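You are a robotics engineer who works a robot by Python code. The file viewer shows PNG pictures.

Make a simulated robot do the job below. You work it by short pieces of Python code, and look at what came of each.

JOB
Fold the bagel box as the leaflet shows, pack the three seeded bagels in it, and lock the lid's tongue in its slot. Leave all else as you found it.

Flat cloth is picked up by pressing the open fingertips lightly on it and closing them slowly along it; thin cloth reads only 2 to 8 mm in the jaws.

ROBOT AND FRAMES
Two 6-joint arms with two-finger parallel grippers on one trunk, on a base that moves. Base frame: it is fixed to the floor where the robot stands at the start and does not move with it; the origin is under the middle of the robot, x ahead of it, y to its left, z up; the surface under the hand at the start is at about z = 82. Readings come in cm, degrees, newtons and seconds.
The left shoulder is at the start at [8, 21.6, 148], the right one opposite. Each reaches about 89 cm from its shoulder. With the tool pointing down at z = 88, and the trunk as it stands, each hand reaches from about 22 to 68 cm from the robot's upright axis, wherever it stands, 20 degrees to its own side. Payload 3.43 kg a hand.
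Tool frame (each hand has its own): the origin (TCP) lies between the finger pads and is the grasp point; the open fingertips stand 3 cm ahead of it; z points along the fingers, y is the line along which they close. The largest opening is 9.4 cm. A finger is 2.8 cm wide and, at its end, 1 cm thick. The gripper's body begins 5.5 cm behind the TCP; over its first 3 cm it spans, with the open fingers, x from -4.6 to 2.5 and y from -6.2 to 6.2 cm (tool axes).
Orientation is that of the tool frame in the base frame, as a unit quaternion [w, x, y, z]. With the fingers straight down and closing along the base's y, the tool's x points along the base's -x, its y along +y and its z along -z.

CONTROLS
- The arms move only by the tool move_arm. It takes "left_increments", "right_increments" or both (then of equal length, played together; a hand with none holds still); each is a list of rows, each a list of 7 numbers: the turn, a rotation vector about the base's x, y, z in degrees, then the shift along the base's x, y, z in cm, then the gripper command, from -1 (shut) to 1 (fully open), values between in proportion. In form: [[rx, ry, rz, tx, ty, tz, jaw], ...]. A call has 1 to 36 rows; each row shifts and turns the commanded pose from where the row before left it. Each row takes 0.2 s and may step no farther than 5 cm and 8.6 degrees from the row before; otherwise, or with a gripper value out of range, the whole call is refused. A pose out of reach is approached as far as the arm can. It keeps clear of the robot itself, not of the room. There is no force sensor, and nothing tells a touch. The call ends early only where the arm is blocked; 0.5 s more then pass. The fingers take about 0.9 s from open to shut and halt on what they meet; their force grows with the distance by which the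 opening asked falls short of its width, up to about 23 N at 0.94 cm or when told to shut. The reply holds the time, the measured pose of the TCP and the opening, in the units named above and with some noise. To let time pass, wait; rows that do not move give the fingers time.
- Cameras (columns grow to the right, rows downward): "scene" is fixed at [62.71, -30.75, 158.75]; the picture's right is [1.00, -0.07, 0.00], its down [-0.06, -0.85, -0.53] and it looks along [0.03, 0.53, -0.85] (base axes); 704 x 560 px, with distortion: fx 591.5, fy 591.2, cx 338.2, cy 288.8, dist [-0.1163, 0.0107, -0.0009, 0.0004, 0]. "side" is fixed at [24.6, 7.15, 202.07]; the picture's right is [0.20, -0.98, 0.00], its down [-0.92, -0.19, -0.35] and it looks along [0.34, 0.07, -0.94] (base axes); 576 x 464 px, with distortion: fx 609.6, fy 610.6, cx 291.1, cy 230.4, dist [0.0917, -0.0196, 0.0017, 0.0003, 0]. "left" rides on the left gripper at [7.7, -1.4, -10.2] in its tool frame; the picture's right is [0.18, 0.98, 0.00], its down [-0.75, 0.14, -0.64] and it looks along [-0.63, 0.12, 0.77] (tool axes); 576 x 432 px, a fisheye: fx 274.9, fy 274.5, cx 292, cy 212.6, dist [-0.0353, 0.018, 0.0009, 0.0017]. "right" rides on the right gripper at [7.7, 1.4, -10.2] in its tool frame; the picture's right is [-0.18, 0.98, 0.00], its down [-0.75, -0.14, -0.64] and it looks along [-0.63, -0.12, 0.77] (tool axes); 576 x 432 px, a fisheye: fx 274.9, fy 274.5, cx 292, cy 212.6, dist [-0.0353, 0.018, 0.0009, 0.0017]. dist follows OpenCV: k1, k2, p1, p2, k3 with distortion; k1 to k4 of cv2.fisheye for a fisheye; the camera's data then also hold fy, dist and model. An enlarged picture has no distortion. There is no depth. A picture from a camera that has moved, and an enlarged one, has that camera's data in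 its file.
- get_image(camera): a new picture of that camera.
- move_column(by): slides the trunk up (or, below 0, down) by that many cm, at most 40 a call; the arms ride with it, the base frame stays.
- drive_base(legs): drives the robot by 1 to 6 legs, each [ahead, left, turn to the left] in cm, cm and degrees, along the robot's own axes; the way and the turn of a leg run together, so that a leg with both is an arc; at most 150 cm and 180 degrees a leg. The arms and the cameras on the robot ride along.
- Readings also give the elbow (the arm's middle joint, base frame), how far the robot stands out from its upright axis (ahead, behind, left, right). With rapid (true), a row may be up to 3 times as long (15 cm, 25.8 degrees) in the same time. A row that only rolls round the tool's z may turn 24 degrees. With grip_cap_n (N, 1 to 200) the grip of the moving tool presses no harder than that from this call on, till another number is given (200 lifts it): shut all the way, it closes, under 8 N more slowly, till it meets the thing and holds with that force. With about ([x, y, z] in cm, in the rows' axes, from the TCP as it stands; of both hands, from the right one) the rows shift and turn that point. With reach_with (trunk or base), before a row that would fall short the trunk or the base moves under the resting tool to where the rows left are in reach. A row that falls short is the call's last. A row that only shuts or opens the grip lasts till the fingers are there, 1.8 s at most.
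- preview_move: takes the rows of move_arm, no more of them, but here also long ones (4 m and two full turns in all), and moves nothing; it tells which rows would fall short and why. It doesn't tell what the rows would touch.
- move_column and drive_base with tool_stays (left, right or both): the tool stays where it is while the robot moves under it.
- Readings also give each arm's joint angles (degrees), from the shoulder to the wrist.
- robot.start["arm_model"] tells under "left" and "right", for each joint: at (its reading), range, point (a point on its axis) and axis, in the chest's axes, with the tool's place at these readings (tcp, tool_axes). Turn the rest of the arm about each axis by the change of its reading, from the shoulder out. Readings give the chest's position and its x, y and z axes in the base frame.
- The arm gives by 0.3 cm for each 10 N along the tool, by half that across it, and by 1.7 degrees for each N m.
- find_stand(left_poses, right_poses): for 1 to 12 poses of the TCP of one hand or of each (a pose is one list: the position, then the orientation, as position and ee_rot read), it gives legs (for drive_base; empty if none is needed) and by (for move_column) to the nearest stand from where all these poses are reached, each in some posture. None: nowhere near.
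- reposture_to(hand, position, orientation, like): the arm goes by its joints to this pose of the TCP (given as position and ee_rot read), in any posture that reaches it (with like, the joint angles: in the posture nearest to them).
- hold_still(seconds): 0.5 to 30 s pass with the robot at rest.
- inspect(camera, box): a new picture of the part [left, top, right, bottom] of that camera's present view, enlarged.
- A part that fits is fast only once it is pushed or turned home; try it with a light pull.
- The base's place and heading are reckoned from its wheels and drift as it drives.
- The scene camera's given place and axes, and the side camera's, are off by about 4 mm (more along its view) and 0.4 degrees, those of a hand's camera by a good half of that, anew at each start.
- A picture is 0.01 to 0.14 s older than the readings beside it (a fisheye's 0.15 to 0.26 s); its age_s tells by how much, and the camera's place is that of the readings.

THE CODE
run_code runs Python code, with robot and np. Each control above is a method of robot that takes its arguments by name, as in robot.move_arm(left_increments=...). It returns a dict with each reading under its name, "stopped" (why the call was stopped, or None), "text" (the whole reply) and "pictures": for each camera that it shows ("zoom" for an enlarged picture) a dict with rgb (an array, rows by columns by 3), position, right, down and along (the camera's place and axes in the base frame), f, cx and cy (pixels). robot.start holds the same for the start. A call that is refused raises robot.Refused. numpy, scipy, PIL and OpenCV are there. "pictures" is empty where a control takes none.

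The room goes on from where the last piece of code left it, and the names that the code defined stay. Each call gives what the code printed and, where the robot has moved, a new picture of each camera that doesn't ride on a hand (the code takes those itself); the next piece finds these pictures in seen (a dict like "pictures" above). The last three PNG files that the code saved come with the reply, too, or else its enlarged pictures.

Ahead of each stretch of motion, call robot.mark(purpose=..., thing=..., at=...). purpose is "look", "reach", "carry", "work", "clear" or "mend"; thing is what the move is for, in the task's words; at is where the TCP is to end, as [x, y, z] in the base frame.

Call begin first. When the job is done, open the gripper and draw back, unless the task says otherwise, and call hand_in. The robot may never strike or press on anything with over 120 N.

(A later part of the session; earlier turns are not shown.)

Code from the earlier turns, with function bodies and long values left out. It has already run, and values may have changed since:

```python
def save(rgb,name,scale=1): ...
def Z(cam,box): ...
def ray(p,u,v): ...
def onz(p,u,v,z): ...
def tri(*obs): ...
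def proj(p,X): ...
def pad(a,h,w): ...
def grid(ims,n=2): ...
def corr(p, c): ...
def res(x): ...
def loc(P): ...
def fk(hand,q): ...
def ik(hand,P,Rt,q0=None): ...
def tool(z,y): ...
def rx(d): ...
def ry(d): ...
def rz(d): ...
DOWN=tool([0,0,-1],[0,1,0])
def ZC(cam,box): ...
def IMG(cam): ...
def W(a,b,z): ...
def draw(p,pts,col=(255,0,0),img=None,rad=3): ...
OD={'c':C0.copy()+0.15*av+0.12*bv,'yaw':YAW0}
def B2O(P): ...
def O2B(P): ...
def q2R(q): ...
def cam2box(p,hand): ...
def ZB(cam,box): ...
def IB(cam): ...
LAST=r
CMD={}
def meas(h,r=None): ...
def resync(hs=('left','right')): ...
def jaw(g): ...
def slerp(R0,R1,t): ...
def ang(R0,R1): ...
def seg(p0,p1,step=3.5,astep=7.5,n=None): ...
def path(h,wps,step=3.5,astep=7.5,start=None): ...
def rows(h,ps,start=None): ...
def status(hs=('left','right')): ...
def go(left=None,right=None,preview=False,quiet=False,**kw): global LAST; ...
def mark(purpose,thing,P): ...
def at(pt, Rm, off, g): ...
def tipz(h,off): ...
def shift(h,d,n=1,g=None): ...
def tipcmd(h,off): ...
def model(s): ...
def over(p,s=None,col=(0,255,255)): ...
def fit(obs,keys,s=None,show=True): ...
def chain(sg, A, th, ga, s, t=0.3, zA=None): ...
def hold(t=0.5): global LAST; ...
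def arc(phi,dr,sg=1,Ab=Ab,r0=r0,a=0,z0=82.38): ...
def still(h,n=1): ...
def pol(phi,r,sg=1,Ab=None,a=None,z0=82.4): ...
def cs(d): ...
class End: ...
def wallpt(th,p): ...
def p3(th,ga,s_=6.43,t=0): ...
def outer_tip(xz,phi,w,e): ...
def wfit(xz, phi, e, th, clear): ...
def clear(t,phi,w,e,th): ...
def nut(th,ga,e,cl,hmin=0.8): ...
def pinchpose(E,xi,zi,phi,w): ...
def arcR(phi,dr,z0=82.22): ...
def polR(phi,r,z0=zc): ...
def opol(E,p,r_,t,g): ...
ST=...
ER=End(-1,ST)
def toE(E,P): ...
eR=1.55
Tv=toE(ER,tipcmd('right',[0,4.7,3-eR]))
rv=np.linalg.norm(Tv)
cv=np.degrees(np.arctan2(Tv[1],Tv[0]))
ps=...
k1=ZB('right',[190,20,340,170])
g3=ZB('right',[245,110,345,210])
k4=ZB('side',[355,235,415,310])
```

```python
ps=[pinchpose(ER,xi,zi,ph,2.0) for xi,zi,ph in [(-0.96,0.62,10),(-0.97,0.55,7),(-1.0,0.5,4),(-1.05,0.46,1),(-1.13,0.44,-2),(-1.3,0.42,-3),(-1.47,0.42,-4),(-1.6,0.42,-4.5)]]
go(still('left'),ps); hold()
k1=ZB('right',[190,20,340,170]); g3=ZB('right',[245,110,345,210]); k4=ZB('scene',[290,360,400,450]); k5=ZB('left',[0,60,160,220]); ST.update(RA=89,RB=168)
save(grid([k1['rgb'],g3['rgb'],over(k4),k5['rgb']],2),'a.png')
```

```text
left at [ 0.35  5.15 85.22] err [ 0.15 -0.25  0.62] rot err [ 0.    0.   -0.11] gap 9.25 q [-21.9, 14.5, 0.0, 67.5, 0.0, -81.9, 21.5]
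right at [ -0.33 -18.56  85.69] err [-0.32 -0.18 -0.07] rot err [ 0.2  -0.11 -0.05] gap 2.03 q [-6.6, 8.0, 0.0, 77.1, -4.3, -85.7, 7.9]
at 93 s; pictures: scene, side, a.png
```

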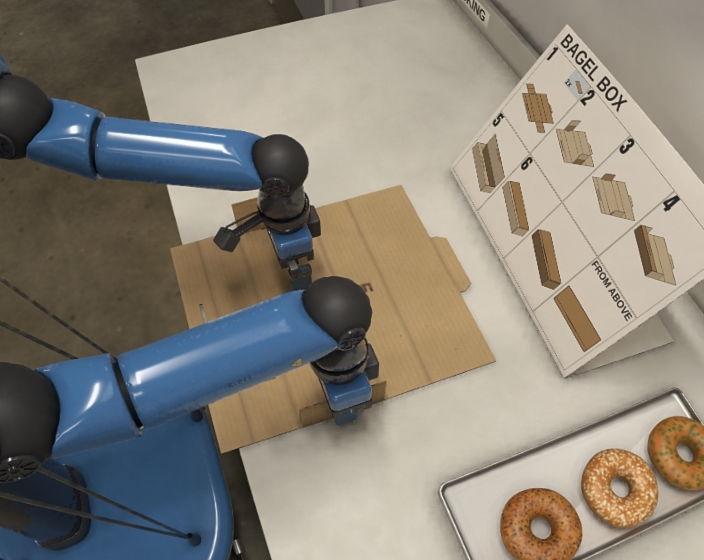

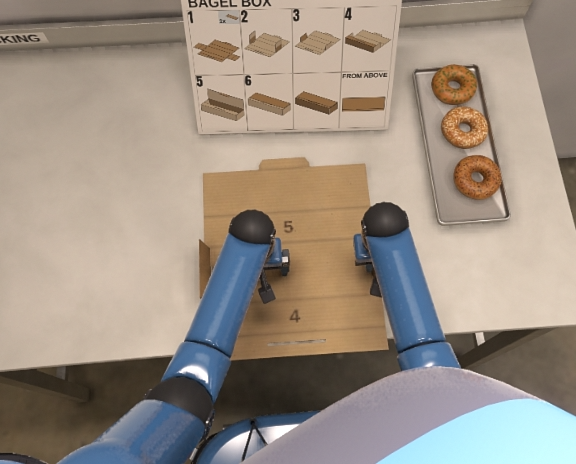

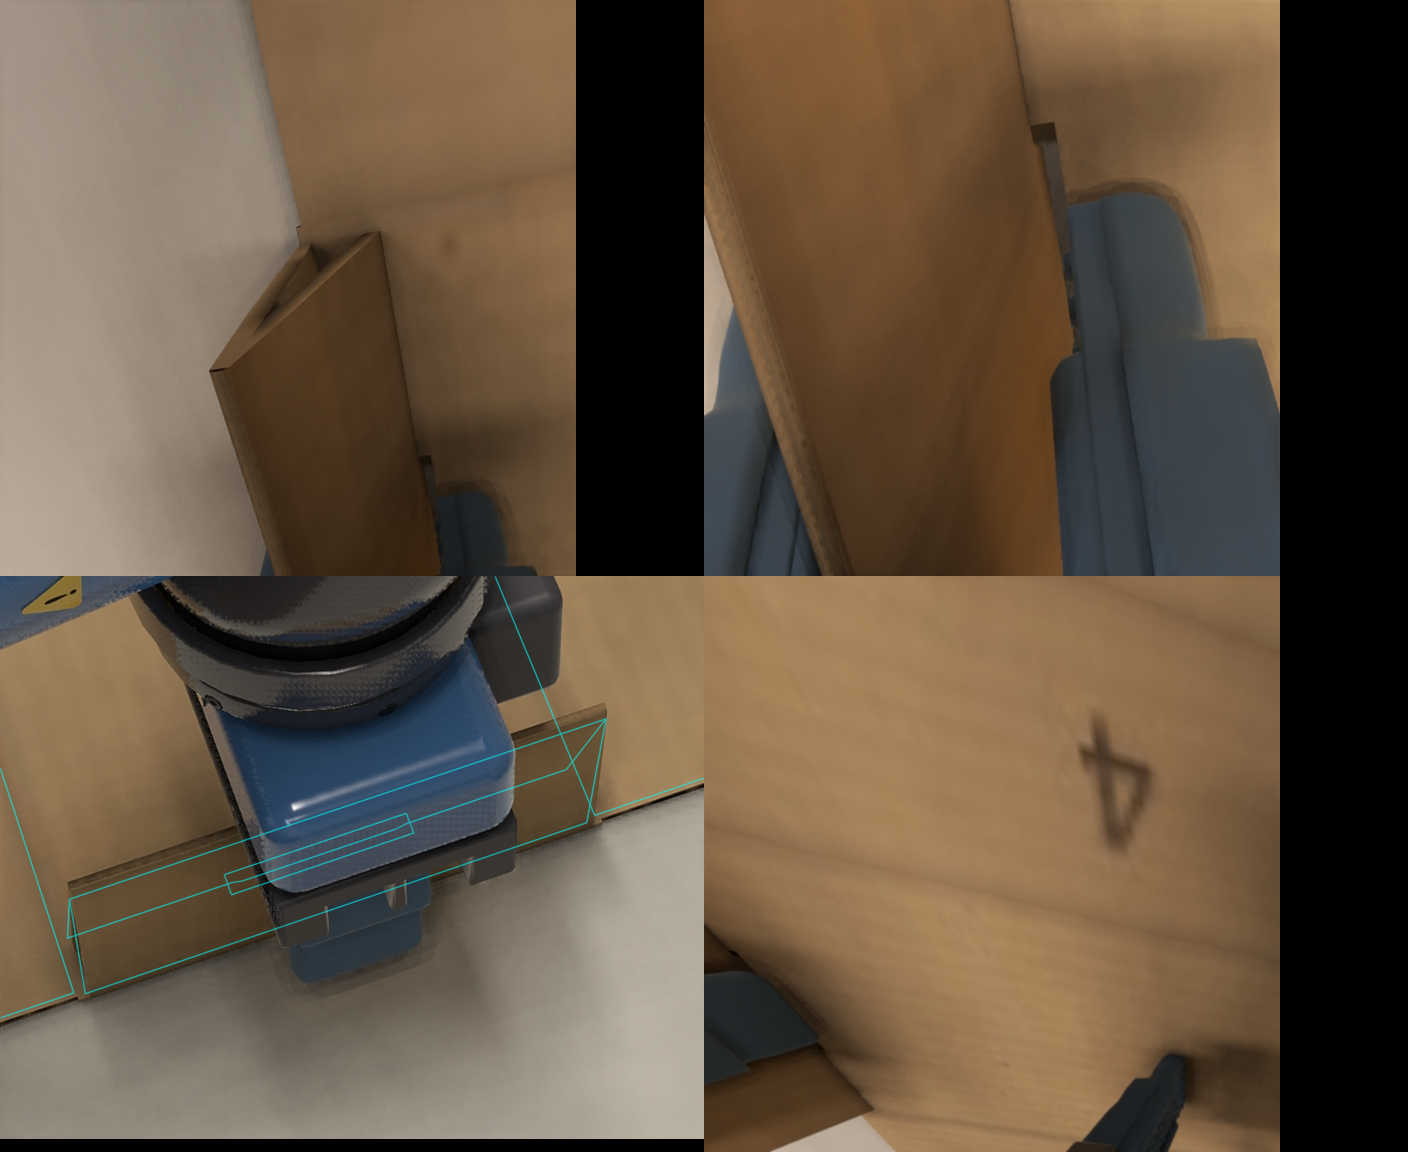

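```python
c=CMD['right']
ps=[[c[0]+[0,-0.35,0.05],ER.R(-2),2.8],[c[0]+[0,-0.4,0.6],ER.R(0),4.2],[c[0]+[0,-0.3,3.0],ER.R(0),5.0],[c[0]+[-1.0,-0.2,6.0],ER.R(2),5.0],[c[0]+[-3.5,0,7.5],ry(-5)@ER.R(4),5.0]]
mark('clear','right end wall of the box',ps[-1][0])
go(still('left'),ps); hold(0.5)
k1=ZB('right',[200,60,380,260]); k4=ZB('scene',[285,360,405,450]); 
save(grid([k1['rgb'],over(k4,dict(ST,RA=91))],2),'a.png')
def RS(phi,lean=25): return ry(-phi)@rx(lean)@DOWN
def stick(a,z,phi,b=-3.5,corner=-1.25,lean=25,g=0.0):
    # far (corner=-1.25) or near (+1.25) corner of the shut fingertips at (a,b,z)
    return at([a,b,z],RS(phi,lean),[corner,-0.55*np.sign(lean),2.95],g)
PRa=path('right',[stick(-16,88,35)+[3.8],stick(-20,84,62)+[3.8],stick(-19,81.2,75)+[3],stick(-16.1,81.4,75)+[1.5]])
go(right=PRa,preview=True)
q=LAST['right_joint angles']; chest=O2B(LAST['chest position'])
for p in PRa[::3]+[PRa[-1],stick(-14.5,85.3,60),stick(-9,91,30),stick(-3,89,0),stick(-8,84,0)]:
    q,e=ik('right',p[0]-chest,p[1],q); print(p[0],q.round(0),round(e,2),fk('right',q)[2][5].round(0),fk('right',q)[2][3].round(0))
```

```text
left at [ 0.38  5.23 85.3 ] err [ 0.18 -0.17  0.7 ] rot err [ 0.02  0.11 -0.11] gap 9.25 q [-22.0, 14.4, 0.0, 67.6, 0.0, -82.0, 21.6]
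right at [ -3.72 -18.2   93.41] err [-0.22  0.17  0.15] rot err [-0.11 -0.16 -0.23] gap 4.99 q [-3.4, -1.8, 0.0, 102.2, 3.5, -95.1, 4.8]
14 rows right hand would fall short: row 9, 10, 11, 12 (row 9: the arm would meet the robot's body; short by 1.7 cm and 7.0 degrees; no clear posture reaches the last pose from here; it does with the base -7.1 cm ahead and 7.1 to the left; it does with the tool turned by [-4.0, 9.0, 11.0] degrees about the base axes; with reach_with the robot looks for a place from which the rows are in reach)
[ -6.04 -16.02  92.66] [ -6.  -8.   0. 106.   6. -88.   6.] 0.0 [ 39. -18. -35.] [  7. -22. -36.]
[-13.63  -8.96  90.86] [-20. -25.   0. 113.  10. -59.  12.] 0.0 [ 26. -15. -39.] [ -3. -26. -34.]
[-19.81  -4.25  88.31] [-49. -33.   0. 105. -23. -27.  55.] 0.0 [ 16. -12. -46.] [ -3. -34. -32.]
[-23.15  -4.25  84.26] [-86. -29.   0.  84. -85. -51. 129.] 0.0 [  9. -12. -55.] [  7. -36. -33.]
[-20.68  -4.25  80.84] [ -80.  -19.    0.   58. -110.  -57.  148.] 0.0 [ 10. -12. -62.] [  7. -30. -35.]
[-19.23  -4.25  80.94] [ -72.  -19.    0.   59. -118.  -52.  150.] 0.0 [ 11. -12. -62.] [  5. -29. -36.]
[-17.64  -4.25  85.67] [-55. -29.   0.  88. -93. -23. 120.] 0.0 [ 14. -12. -53.] [ -0. -33. -34.]
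[-11.54  -4.25  92.89] [ -16.  -23.    0.  109. -150.   53.  172.] 3.11 [ 28. -16. -41.] [ -2. -24. -35.]
[-4.25 -4.25 91.91] [  -7.    2.    0.   86. -147.   86.  172.] 5.97 [ 45. -17. -41.] [ 13. -21. -36.]
[-9.25 -4.25 86.91] [  -9.   -4.    0.   85. -146.   78.  172.] 5.01 [ 39. -17. -45.] [  9. -21. -36.]
at 95 s; pictures: scene, side, a.png
```

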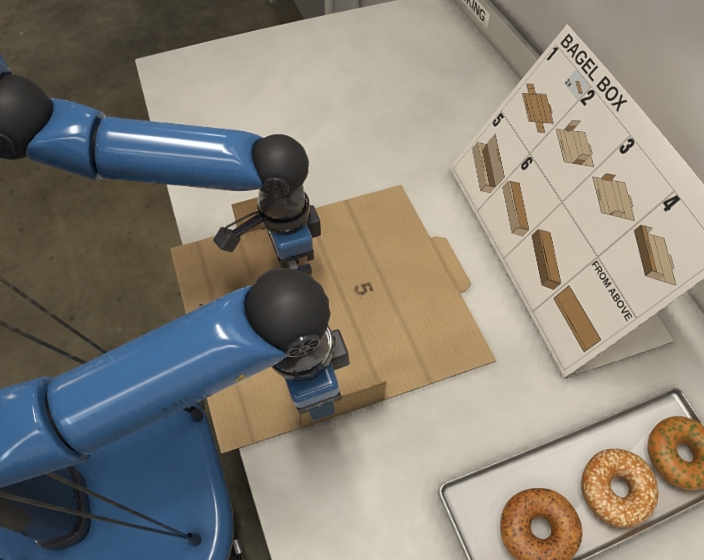

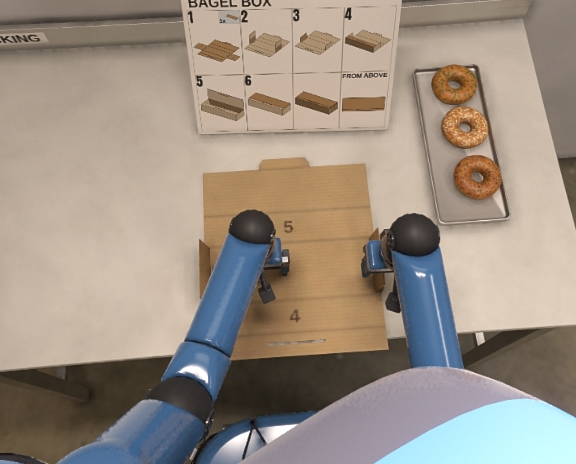

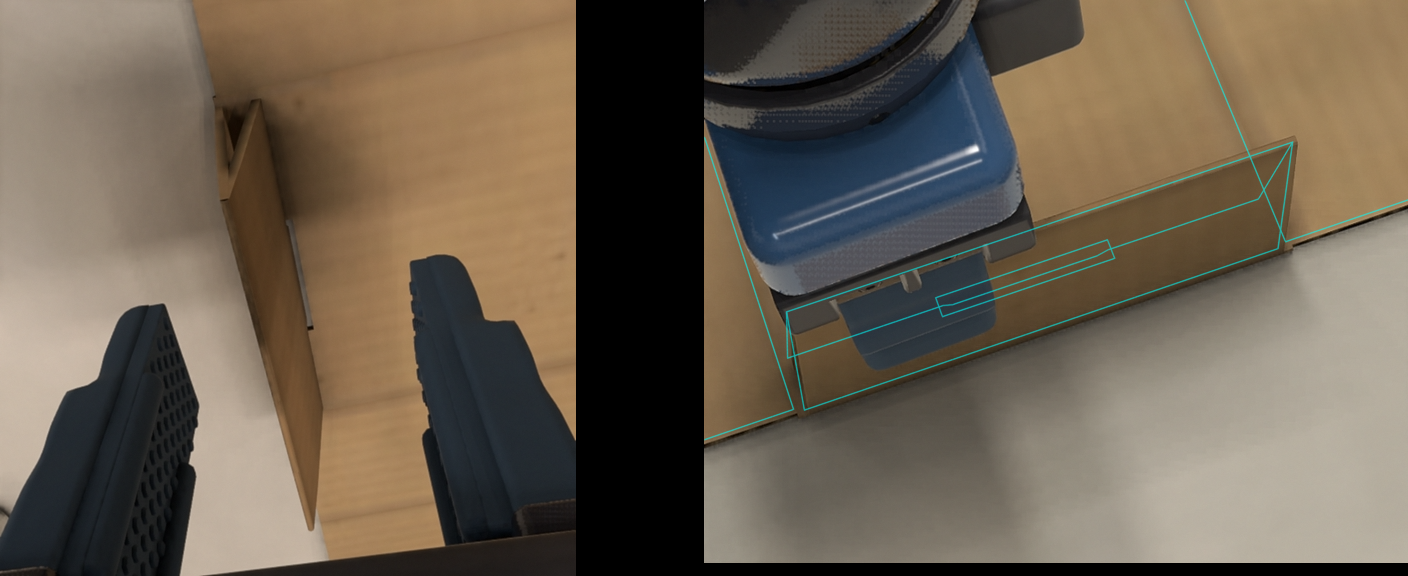

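```python
ST.update(RA=91,RB=169)
LAM=50; R4=rx(LAM)@DOWN; w4=5.0
def side_pt(a,z,b=-18.9,e=1.5,w=None,R=None):
    w=w4 if w is None else w
    return at([a,b,z],R4 if R is None else R,[-1.25,-w/2,3-e],w)
PR=path('right',[[np.array([-10,-20.5,92]),rx(26)@DOWN,5.0,2.6],side_pt(-15.6,85.6,-21.5)+[2.6],side_pt(-15.6,83.3,-21.3)+[1.5]])
PL=path('left',[[[0,5.0,86.6],DOWN,9.4,2],[[-5,0,87.2],DOWN,9.4,3.6],[[-10.3,-6.0,86.6],DOWN,9.4,3.0],[[-10.75,-6.5,85.3],DOWN,9.4,1.0],[[-10.75,-6.5,84.45],DOWN,9.4,0.5]])
print(len(PL),len(PR))
go(PL,PR,preview=True)
mark('reach','front wall and ledge of the box',PR[-1][0])
go(PL,PR); hold()
k1=ZB('right',[130,60,400,300]); k2=ZB('left',[100,40,460,300]); k4=ZB('scene',[170,330,330,480]); k5=ZB('side',[300,290,430,390])
save(grid([over(k1),over(k2),over(k4),over(k5)],2),'a.png')
```

```text
11 10
11 rows every row is in reach
left at [-10.67  -6.54  85.37] err [ 0.08 -0.04  0.92] rot err [ 0.    0.   -0.11] gap 9.36 q [-43.8, 9.1, 0.0, 74.8, -0.1, -83.9, 43.5]
right at [-17.03 -20.74  86.37] err [-0.18  0.1   0.19] rot err [ 0.08  0.01 -0.09] gap 4.99 q [33.2, -9.7, 0.0, 84.0, 41.4, -103.1, -33.7]
at 98 s; pictures: scene, side, a.png
```

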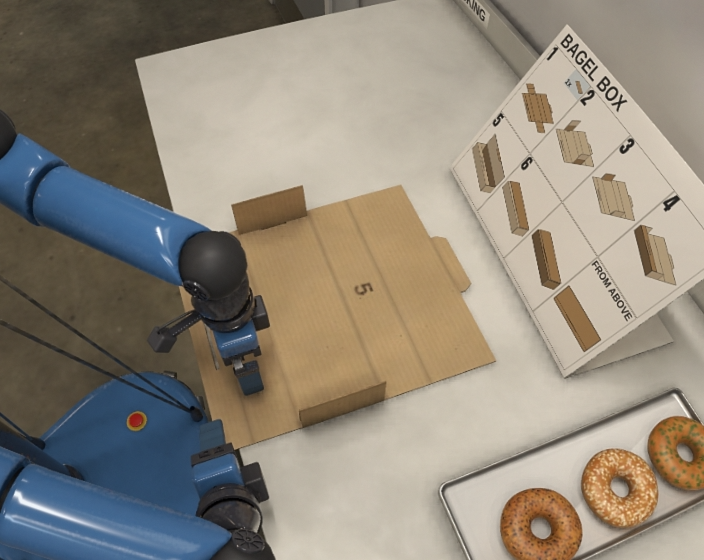

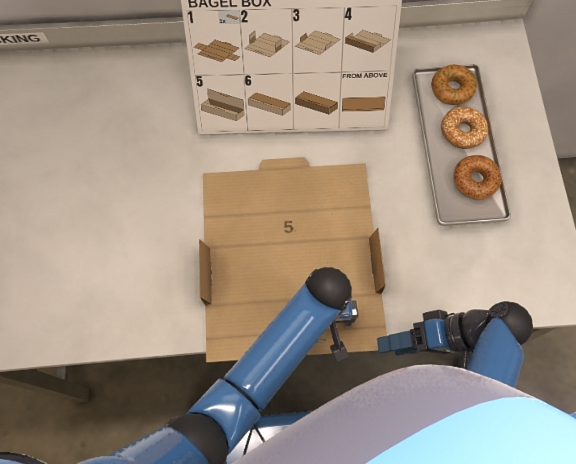

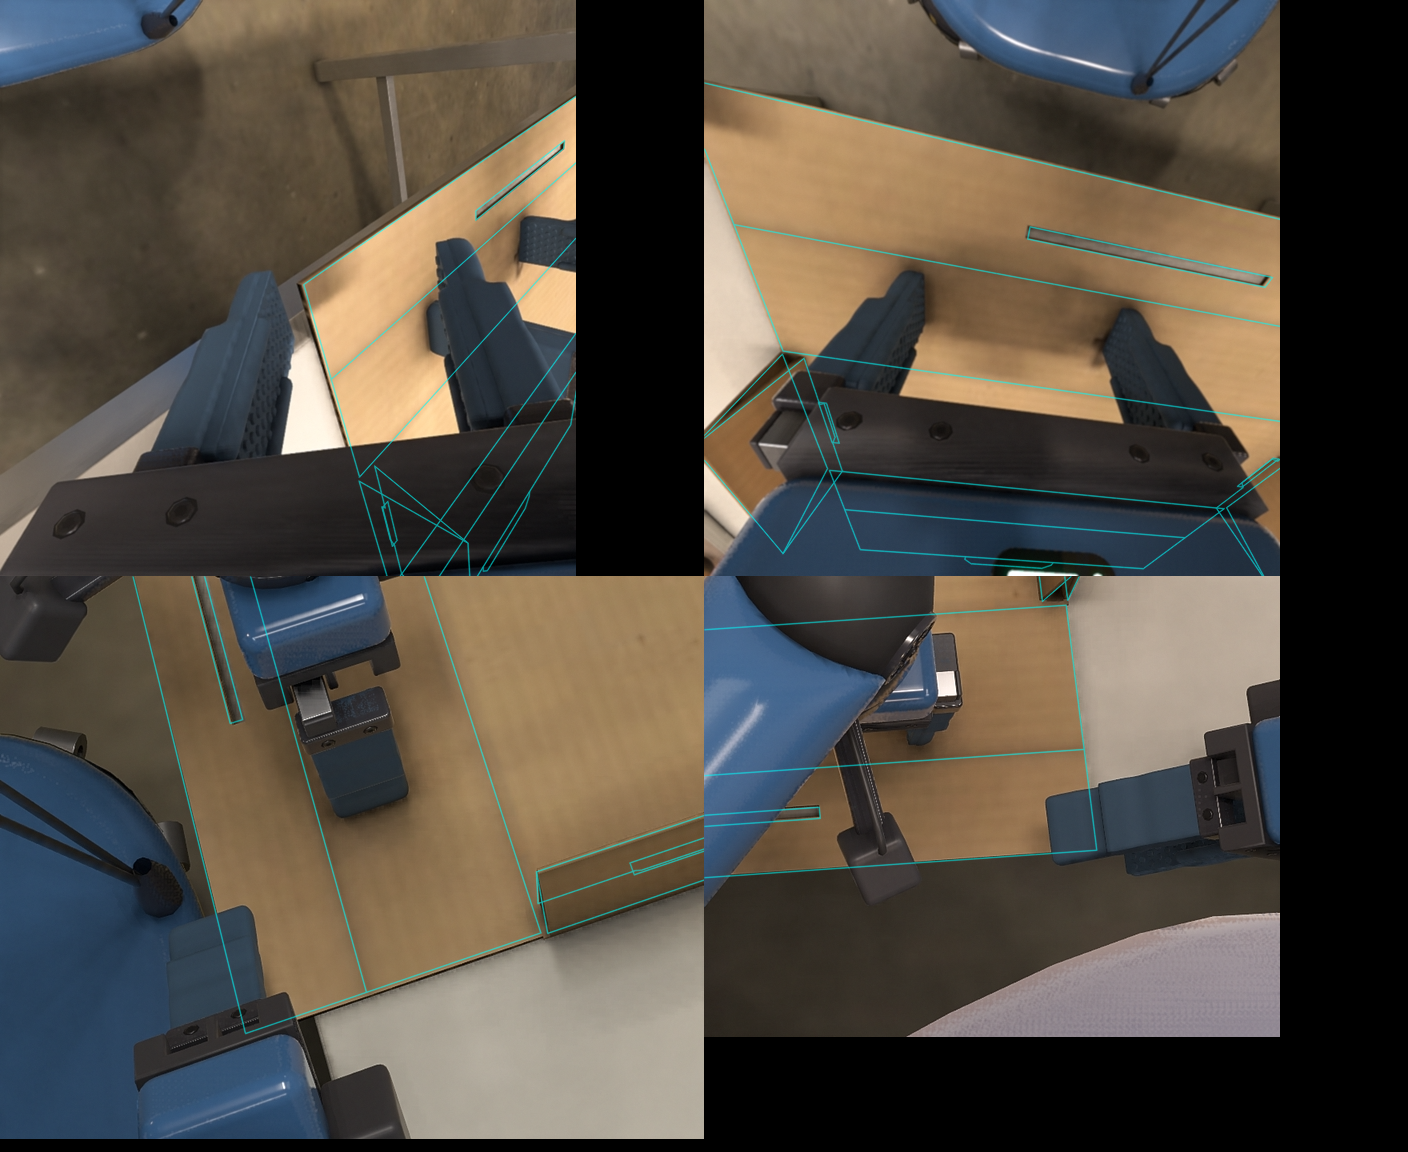

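```python
def fpt(F,E,s_,t=0.125,a0=None):
    a0=-6.08+0.0 if a0 is None else a0
    p=6.6*cs(F)+s_*cs(F+E)+t*cs(F+E-90); return a0-p[0],82.2+p[1]
ps=[side_pt(-15.9,82.2,-20.1),side_pt(-16.0,81.4,-18.9)]
ps+=[side_pt(*fpt(F,E,s_)) for F,E,s_ in [(0,0,3.4),(0,10,3.45),(1,20,3.5),(1,30,3.55)]]
mark('work','ledge of the front wall',ps[-1][0])
go(still('left'),ps); hold(); status()
k1=ZB('right',[130,60,400,300]); k2=ZB('left',[100,40,460,300]); k4=ZB('scene',[170,330,330,480]); k5=ZB('side',[300,290,430,390]); ST.update(F=1,E=27)
save(grid([over(k1),over(k2),over(k4),over(k5)],2),'a.png')
```

```text
left at [-10.81  -6.57  85.31] err [-0.06 -0.07  0.86] rot err [0.03 0.23 0.12] gap 9.36 q [-43.7, 9.1, 0.0, 75.0, 0.1, -84.2, 43.4]
right at [-17.19 -18.47  86.84] err [-0.16 -0.03 -0.08] rot err [-0.03  0.34 -0.21] gap 5.25 q [28.9, -12.0, 0.0, 86.9, 43.0, -101.0, -29.8]
left at [-10.8   -6.58  85.31] err [-0.05 -0.08  0.86] rot err [0.03 0.23 0.12] gap 9.36 q [-43.7, 9.1, 0.0, 74.9, 0.1, -84.2, 43.4]
right at [-17.19 -18.46  86.84] err [-0.16 -0.02 -0.08] rot err [-0.03  0.34 -0.21] gap 5.25 q [28.9, -11.9, 0.0, 86.9, 43.0, -101.0, -29.8]
at 100 s; pictures: scene, side, a.png
```

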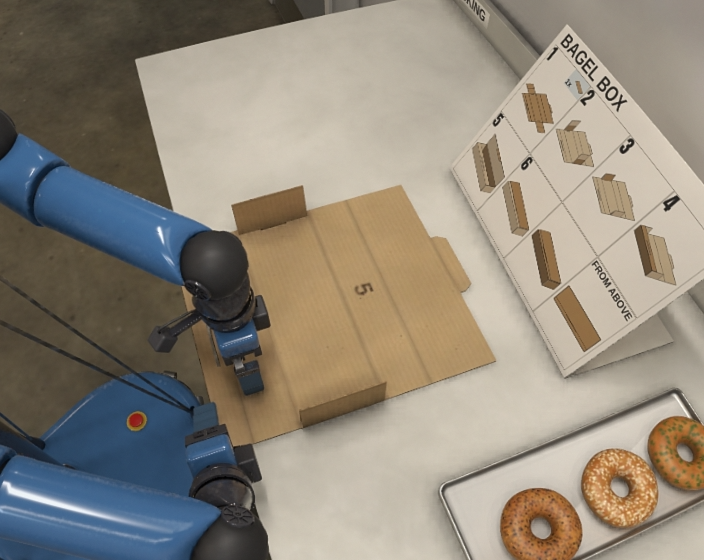

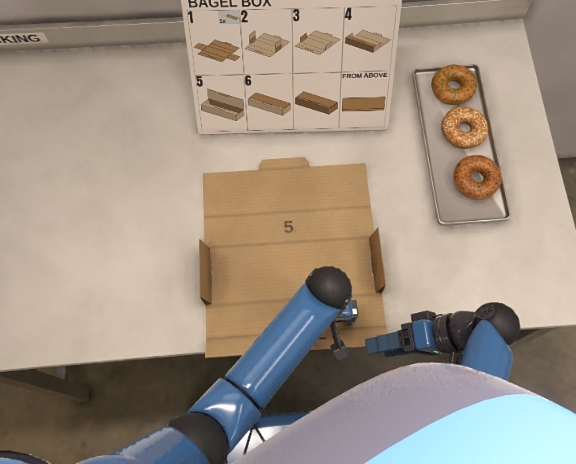

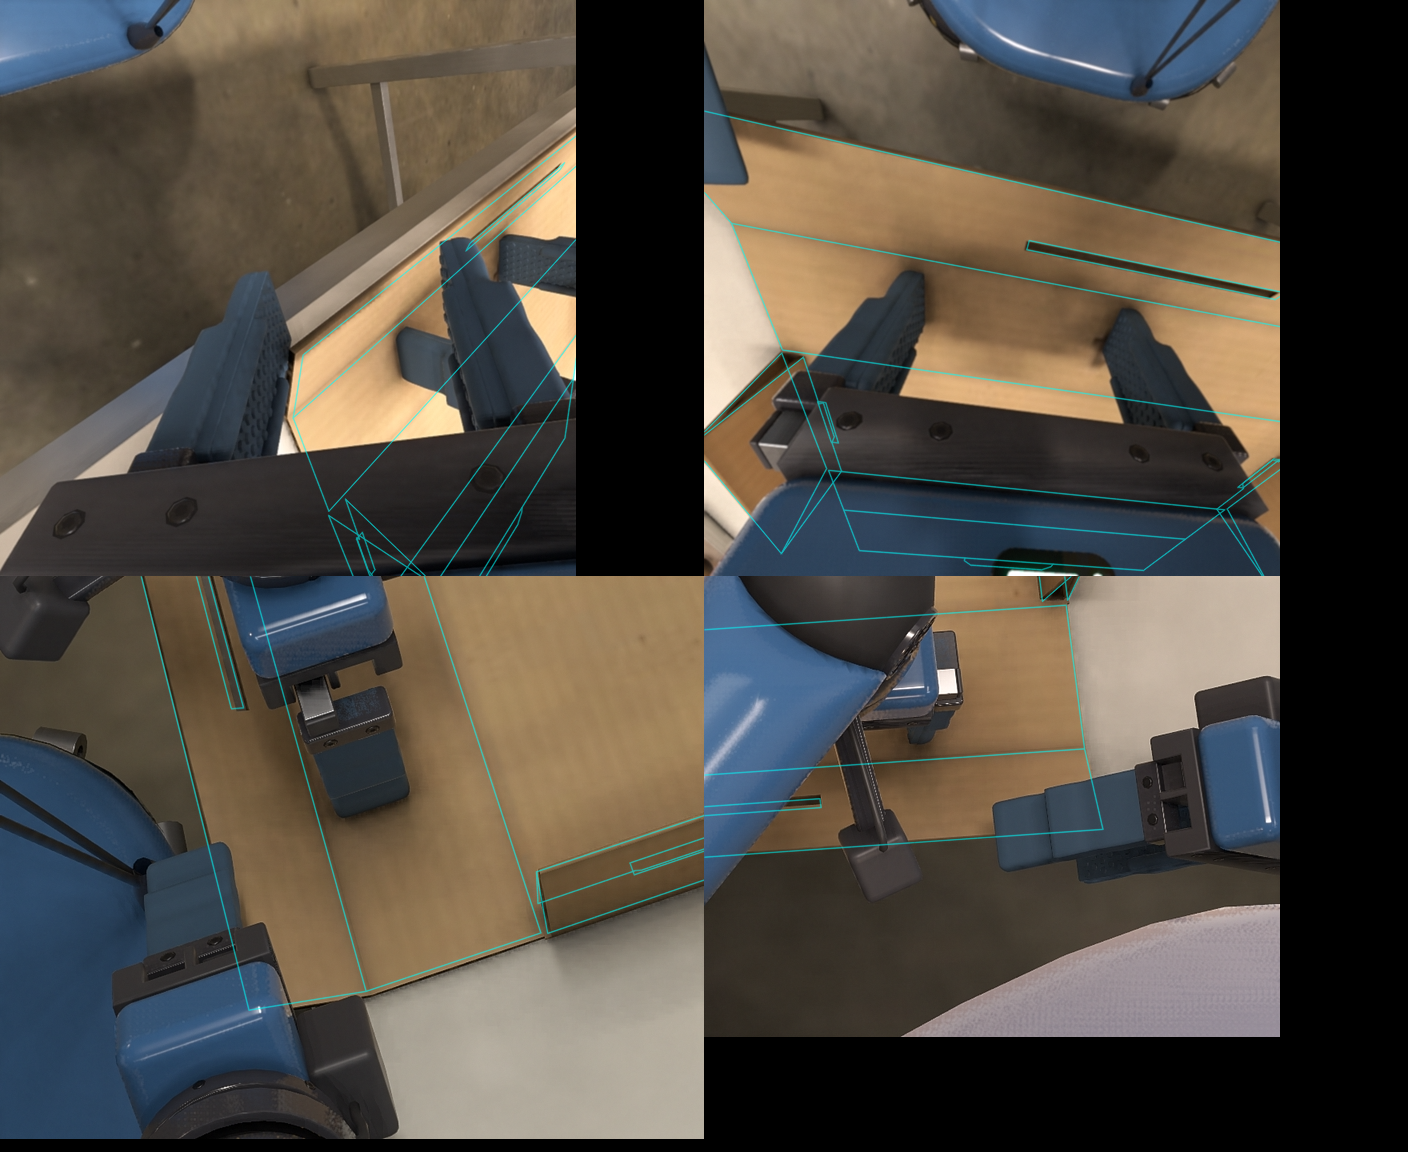

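```python
ps=[side_pt(*fpt(F,E,s_)) for F,E,s_ in [(1,41,3.6),(1,52,3.7),(1,63,3.8),(1,74,3.9)]]
go(still('left'),ps); hold()
k2=ZB('left',[100,40,460,300]); k4=ZB('scene',[170,330,330,480]); a1=[over(k2,dict(ST,E=72)),over(k4,dict(ST,E=72))]
ps=[side_pt(*fpt(F,E,s_)) for F,E,s_ in [(0,58,3.8),(0,42,3.65),(0,26,3.55)]]
go(still('left'),ps); hold()
k2=ZB('left',[100,40,460,300]); k4=ZB('scene',[170,330,330,480]); ST.update(F=0,E=31)
save(grid(a1+[over(k2),over(k4)],2),'a.png')
```

```text
left at [-10.51  -6.6   85.23] err [ 0.24 -0.1   0.78] rot err [-0.03 -0.23  0.59] gap 9.36 q [-43.7, 9.2, 0.0, 74.8, -0.1, -83.8, 43.9]
right at [-15.38 -18.6   88.87] err [-0.32 -0.16 -0.06] rot err [-0.08  0.71 -0.16] gap 5.21 q [27.2, -10.6, 0.0, 89.7, 44.2, -102.8, -25.6]
left at [-10.52  -6.59  85.23] err [ 0.23 -0.09  0.78] rot err [-0.03 -0.23  0.59] gap 9.36 q [-43.8, 9.2, 0.0, 74.7, -0.2, -83.7, 44.0]
right at [-17.29 -18.31  86.6 ] err [-0.12  0.14  0.08] rot err [-0.07  0.04 -0.1 ] gap 5.01 q [29.0, -12.0, 0.0, 86.5, 43.2, -100.5, -30.6]
at 103 s; pictures: scene, side, a.png
```

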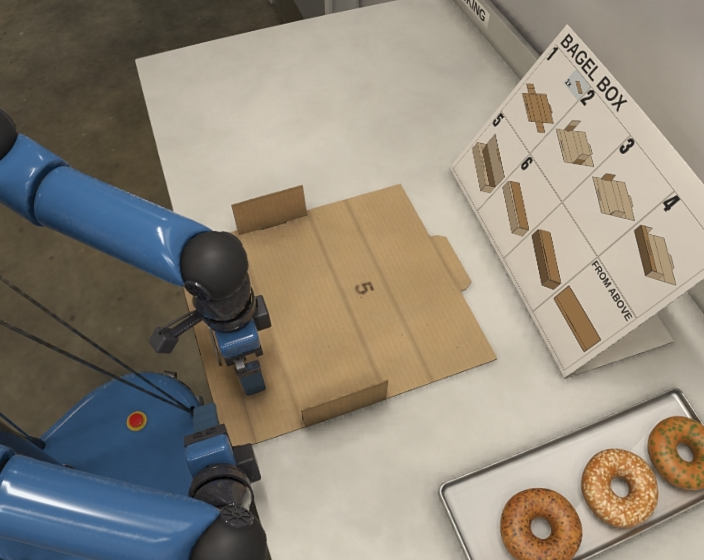

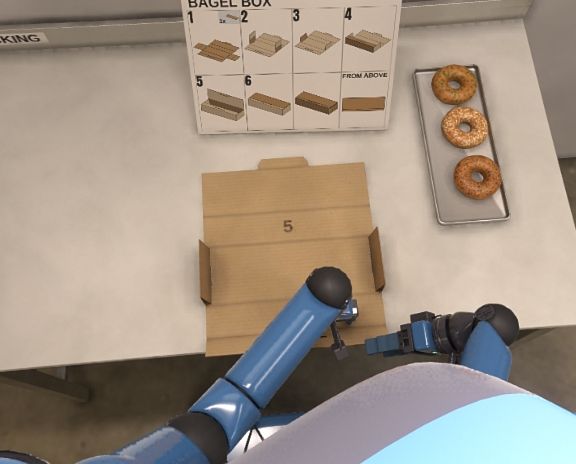

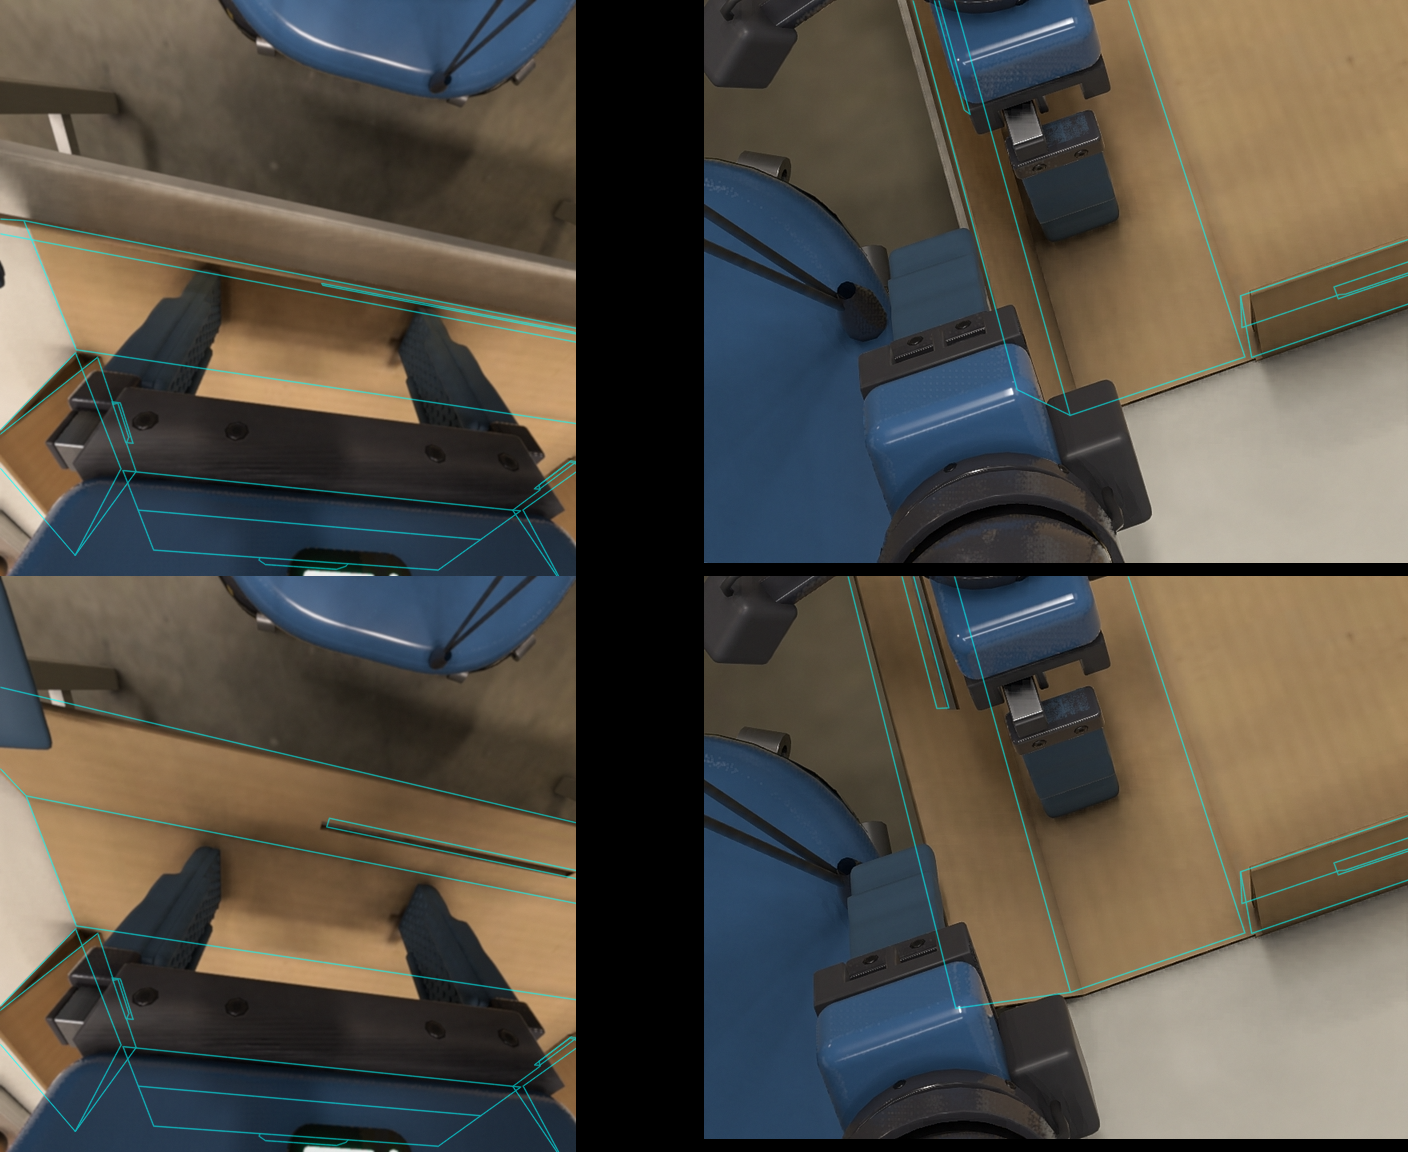

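```python
R8=ry(8)@DOWN
PL=path('left',[[[-10.6,-6.5,86.6],DOWN,9.4,2.2],[[-4,-6.5,87.4],ry(4)@DOWN,9.4,3.4],[[2.8,-6.5,86.6],R8,9.4,3.4],[[3.4,-6.5,85.4],R8,9.4,1.0],[[3.4,-6.5,84.6],R8,9.4,0.5]])
mark('reach','floor of the box',PL[-1][0])
go(PL,still('right')); hold()
k2=ZB('side',[190,150,400,370]); k4=ZB('scene',[160,170,330,470]); k5=ZB('scene',[300,300,510,450]); k1=ZB('left',[60,0,560,300]); ST.update(a=0.3,b=-1.25,yaw=0.2,E=29)
save(grid([over(k2),over(k4),over(k5),over(k1)],2),'a.png')
```

```text
left at [ 3.2  -6.61 85.42] err [-0.2  -0.11  0.82] rot err [-0.05 -0.23  0.15] gap 9.35 q [-31.5, 46.1, 0.0, 12.4, 4.4, -65.1, 29.2]
right at [-17.4  -18.41  86.53] err [-0.22  0.03  0.01] rot err [-0.07  0.04 -0.1 ] gap 5.01 q [29.1, -12.1, 0.0, 86.6, 43.1, -100.6, -30.7]
at 107 s; pictures: scene, side, a.png
```

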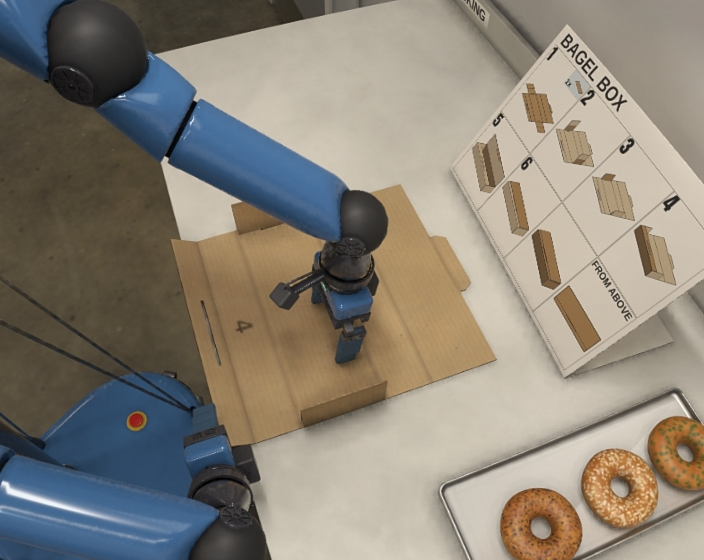

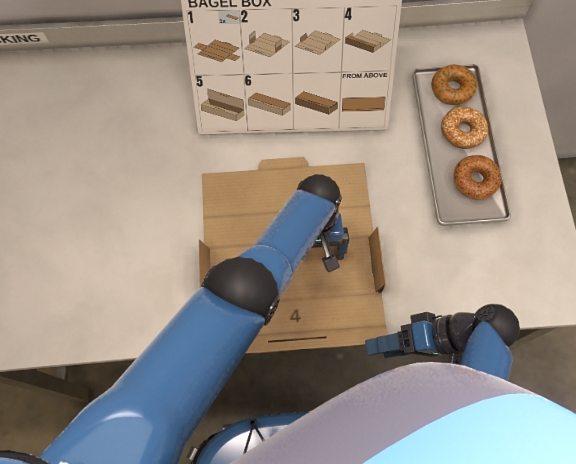

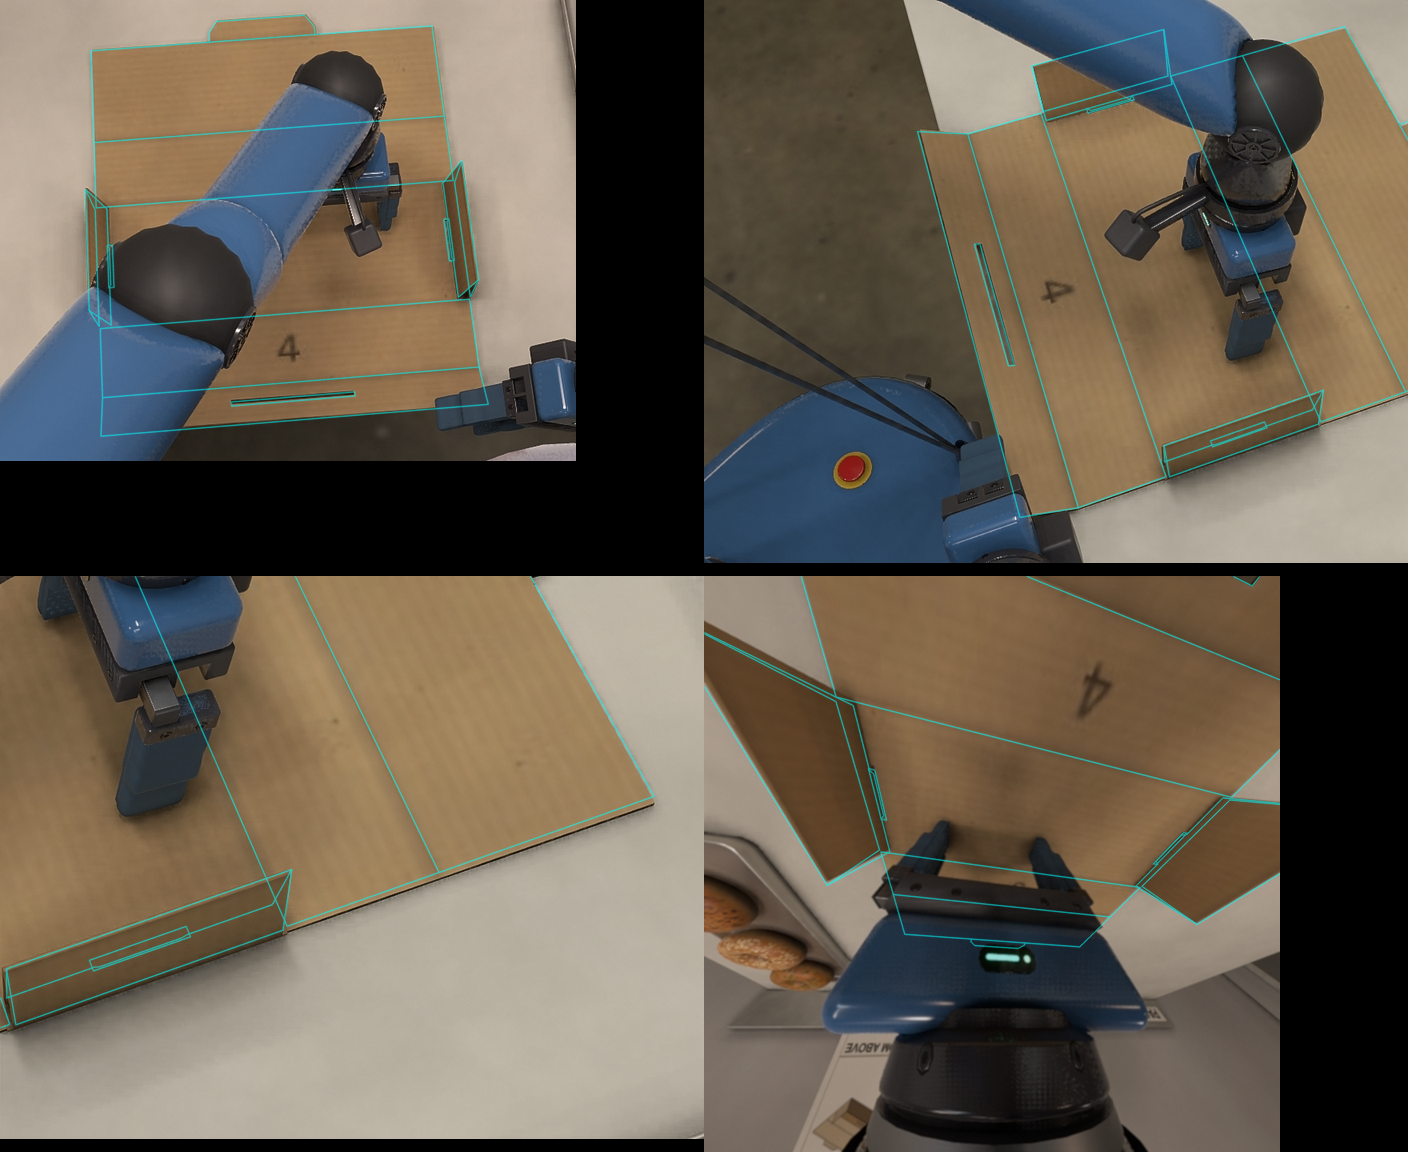

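```python
print(LAST['text'])
chest=O2B(LAST['chest position']); Rc=rz(-OD['yaw'])@np.array(LAST['chest axes']).T
q,e=ik('left',Rc.T@(CMD['left'][0]-chest),Rc.T@CMD['left'][1],LAST['left_joint angles']); print(q,e)
p,_,pts=fk('left',LAST['left_joint angles']); print(Rc@p+chest)
print(robot.preview_move(left_increments=[[0,0,0,0,0,-0.2,1]])['text'])
```

```text
time: 106.8
left_position: [64.52, 9.93, 85.42]
left_ee_rot: [-0.067, -0.141, 0.988, -0.01]
left_finger_gap: 9.35
left_joint angles: [-31.5, 46.1, 0.0, 12.3, 4.4, -65.1, 29.2]
left_elbow: [42.78, 17.23, 125.61]
right_position: [48.0, -7.12, 86.53]
right_ee_rot: [-0.059, -0.126, 0.898, 0.418]
right_finger_gap: 5.01
right_joint angles: [29.2, -12.1, 0.0, 86.6, 43.1, -100.6, -30.7]
right_elbow: [23.57, -15.4, 112.15]
trunk travel left (down, up): [-81.1, 2.9]
robot x, y, heading: [13.89, 1.55, 16.6]
stands out: [59.5, 40.0, 34.8, 40.3]
chest position: [13.6, 1.86, 147.9]
chest axes: [[0.9592, 0.2827, 0.0006], [-0.2827, 0.9592, -0.0001], [-0.0006, 0.0, 1.0]]
[-31.36  45.46   0.    12.48   4.56 -63.92  28.85] 0.5369264716229335
[ 3.2  -6.49 85.4 ]
every row is in reach
at 107 s; pictures: scene, side
```

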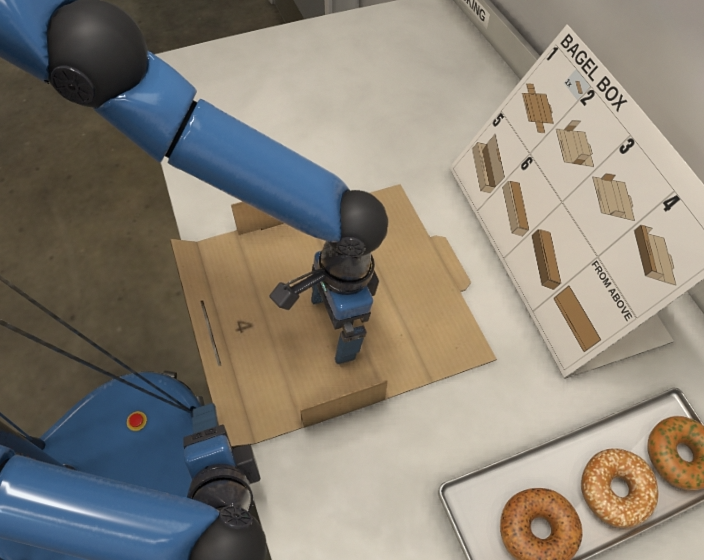

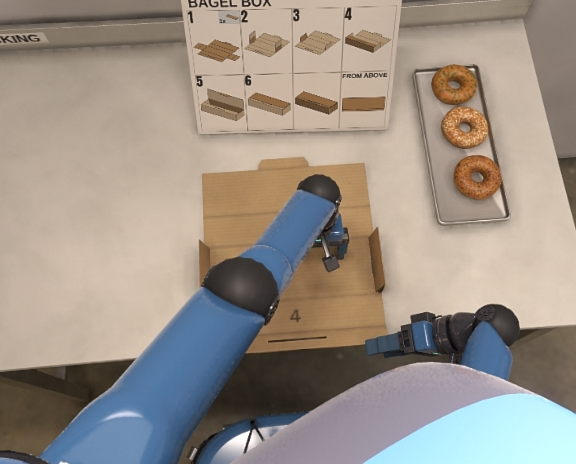

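```python
def chk(h,poses,dz=0,dxy=(0,0),q=None,names=None):
    chest=O2B(LAST['chest position'])+[dxy[0],dxy[1],dz]; q=LAST[h+'_joint angles'] if q is None else q
    for i,p in enumerate(poses):
        q,e=ik(h,np.array(p[0])-chest,p[1],q); print('  ',h,names[i] if names else '',np.array(p[0]).round(1),q.round(0),round(e,2))
RLs=rx(-50)@DOWN
def lside(a,z,b=16.4,e=1.5,w=5.0,R=None): return at([a,b,z],RLs if R is None else R,[1.25,w/2,3-e],w)
for dz in (-3,-6,-9):
    print(dz)
    chk('left',[CMD['left'],lside(22,85),lside(18,93),lside(6,98),lside(0,92),lside(5,88)],dz)
    chk('right',[side_pt(*fpt(45,47,3.9)),side_pt(*fpt(80,47,3.9)),side_pt(-1.8,90.3,-17),side_pt(-8,86,-17),[[-4,10,84.6],ry(-15)@DOWN],[[-5,-1,92],ry(-30)@rz(90)@DOWN],[[8,-1,96],ry(15)@rz(90)@DOWN]],dz)
```

```text
-3
   left  [ 3.4 -6.5 84.6] [-31.  37.   0.  34.   4. -79.  30.] 0.0
   left  [23.2 15.9 87.9] [  8.  49.   0.  12.  50. -65. -27.] 6.73
   left  [19.2 15.9 95.9] [ 10.  53.   0.  12.  50. -79. -25.] 1.15
   left  [  7.2  15.9 100.9] [ 13.  57.   0.   2.  50. -94. -32.] 7.51
   left  [ 1.2 15.9 94.9] [ 15.  49.   0.   2.  50. -92. -39.] 8.31
   left  [ 6.2 15.9 90.9] [ 13.  49.   0.   2.  51. -82. -39.] 3.91
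   right  [-12.  -18.4  93.6] [  24.   -8.    0.  102.   48. -110.  -13.] 0.0
   right  [ -6.2 -18.4  94.8] [  20.    0.    0.   95.   49. -109.   -9.] 0.0
   right  [ -3.  -16.5  93.2] [  16.    4.    0.   87.   49. -103.   -9.] 0.0
   right  [ -9.2 -16.5  88.9] [  19.   -4.    0.   89.   48. -101.  -16.] 0.0
   right  [-4.  10.  84.6] [-46.  15.   0.  70. -11. -75.  48.] 0.0
   right  [-5 -1 92] [-40.  -5.   0. 104. -19. -76. -49.] 0.0
   right  [ 8 -1 96] [ -21.   38.    0.   53.    6. -105.  -68.] 0.0
-6
   left  [ 3.4 -6.5 84.6] [-31.  34.   0.  46.   4. -87.  31.] 0.0
   left  [23.2 15.9 87.9] [  8.  51.   0.  12.  49. -69. -25.] 5.48
   left  [19.2 15.9 95.9] [ 10.  55.   0.  12.  49. -83. -23.] 0.1
   left  [  7.2  15.9 100.9] [ 12.  59.   0.   2.  50. -98. -30.] 8.6
   left  [ 1.2 15.9 94.9] [ 15.  51.   0.   2.  50. -96. -38.] 9.64
   left  [ 6.2 15.9 90.9] [ 13.  51.   0.   2.  51. -86. -37.] 5.24
   right  [-12.  -18.4  93.6] [  24.   -8.    0.  107.   50. -114.   -9.] 0.0
   right  [ -6.2 -18.4  94.8] [  20.    1.    0.  100.   51. -112.   -5.] 0.0
   right  [ -3.  -16.5  93.2] [  16.    4.    0.   93.   50. -107.   -5.] 0.0
   right  [ -9.2 -16.5  88.9] [  19.   -5.    0.   95.   49. -105.  -12.] 0.0
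   right  [-4.  10.  84.6] [-46.  14.   0.  77. -11. -80.  47.] 0.0
   right  [-5 -1 92] [-40.  -5.   0. 109. -19. -81. -51.] 0.0
   right  [ 8 -1 96] [ -21.   38.    0.   59.    6. -111.  -67.] 0.0
-9
   left  [ 3.4 -6.5 84.6] [-31.  32.   0.  55.   4. -94.  31.] 0.0
   left  [23.2 15.9 87.9] [  9.  53.   0.  12.  49. -72. -24.] 4.32
   left  [19.2 15.9 95.9] [ 10.  63.   0.   2.  50. -82. -26.] 0.67
   left  [  7.2  15.9 100.9] [  12.   62.    0.    2.   49. -101.  -28.] 9.61
   left  [ 1.2 15.9 94.9] [  14.   53.    0.    2.   50. -100.  -36.] 10.9
   left  [ 6.2 15.9 90.9] [ 13.  53.   0.   2.  50. -90. -35.] 6.51
   right  [-12.  -18.4  93.6] [  23.   -8.    0.  112.   52. -115.   -4.] 0.71
   right  [ -6.2 -18.4  94.8] [  20.    1.    0.  105.   53. -115.   -0.] 0.09
   right  [ -3.  -16.5  93.2] [  16.    5.    0.   98.   52. -110.   -0.] 0.0
   right  [ -9.2 -16.5  88.9] [  19.   -5.    0.  101.   50. -108.   -8.] 0.0
   right  [-4.  10.  84.6] [-46.  14.   0.  82. -11. -86.  46.] 0.0
   right  [-5 -1 92] [-40.  -4.   0. 114. -19. -86. -53.] 0.0
   right  [ 8 -1 96] [ -21.   38.    0.   63.    6. -115.  -67.] 0.3
at 107 s; pictures: none, as the robot has not moved
```

```python
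mark('work','floor of the box',CMD['left'][0])
LAST=robot.move_column(by=-5,tool_stays='both'); print(LAST['text']); status()
```

```text
time: 107.7
left_position: [64.53, 9.93, 85.42]
left_ee_rot: [-0.068, -0.141, 0.988, -0.01]
left_finger_gap: 9.35
left_joint angles: [-31.5, 51.4, 0.0, 1.6, 4.7, -59.9, 28.7]
left_elbow: [44.86, 16.59, 127.76]
left hand out of reach, approached as far as the arm can: row 1
right_position: [48.01, -7.12, 86.54]
right_ee_rot: [-0.059, -0.126, 0.898, 0.418]
right_finger_gap: 5.01
right_joint angles: [29.1, -12.4, 0.0, 87.9, 43.2, -101.3, -30.0]
right_elbow: [23.2, -15.74, 111.19]
trunk travel left (down, up): [-80.6, 3.4]
robot x, y, heading: [13.89, 1.55, 16.6]
stands out: [59.5, 40.0, 34.8, 40.3]
chest position: [13.5, 1.83, 147.48]
chest axes: [[0.9592, 0.2827, 0.0005], [-0.2827, 0.9592, -0.0001], [-0.0005, 0.0, 1.0]]
left at [ 3.21 -6.61 85.42] err [-0.19 -0.11  0.82] rot err [-0.03 -0.12  0.15] gap 9.35 q [-31.5, 51.4, 0.0, 1.6, 4.7, -59.9, 28.7]
right at [-17.39 -18.41  86.54] err [-0.21  0.03  0.02] rot err [-0.07  0.04 -0.1 ] gap 5.01 q [29.1, -12.4, 0.0, 87.9, 43.2, -101.3, -30.0]
at 108 s; pictures: scene, side
```

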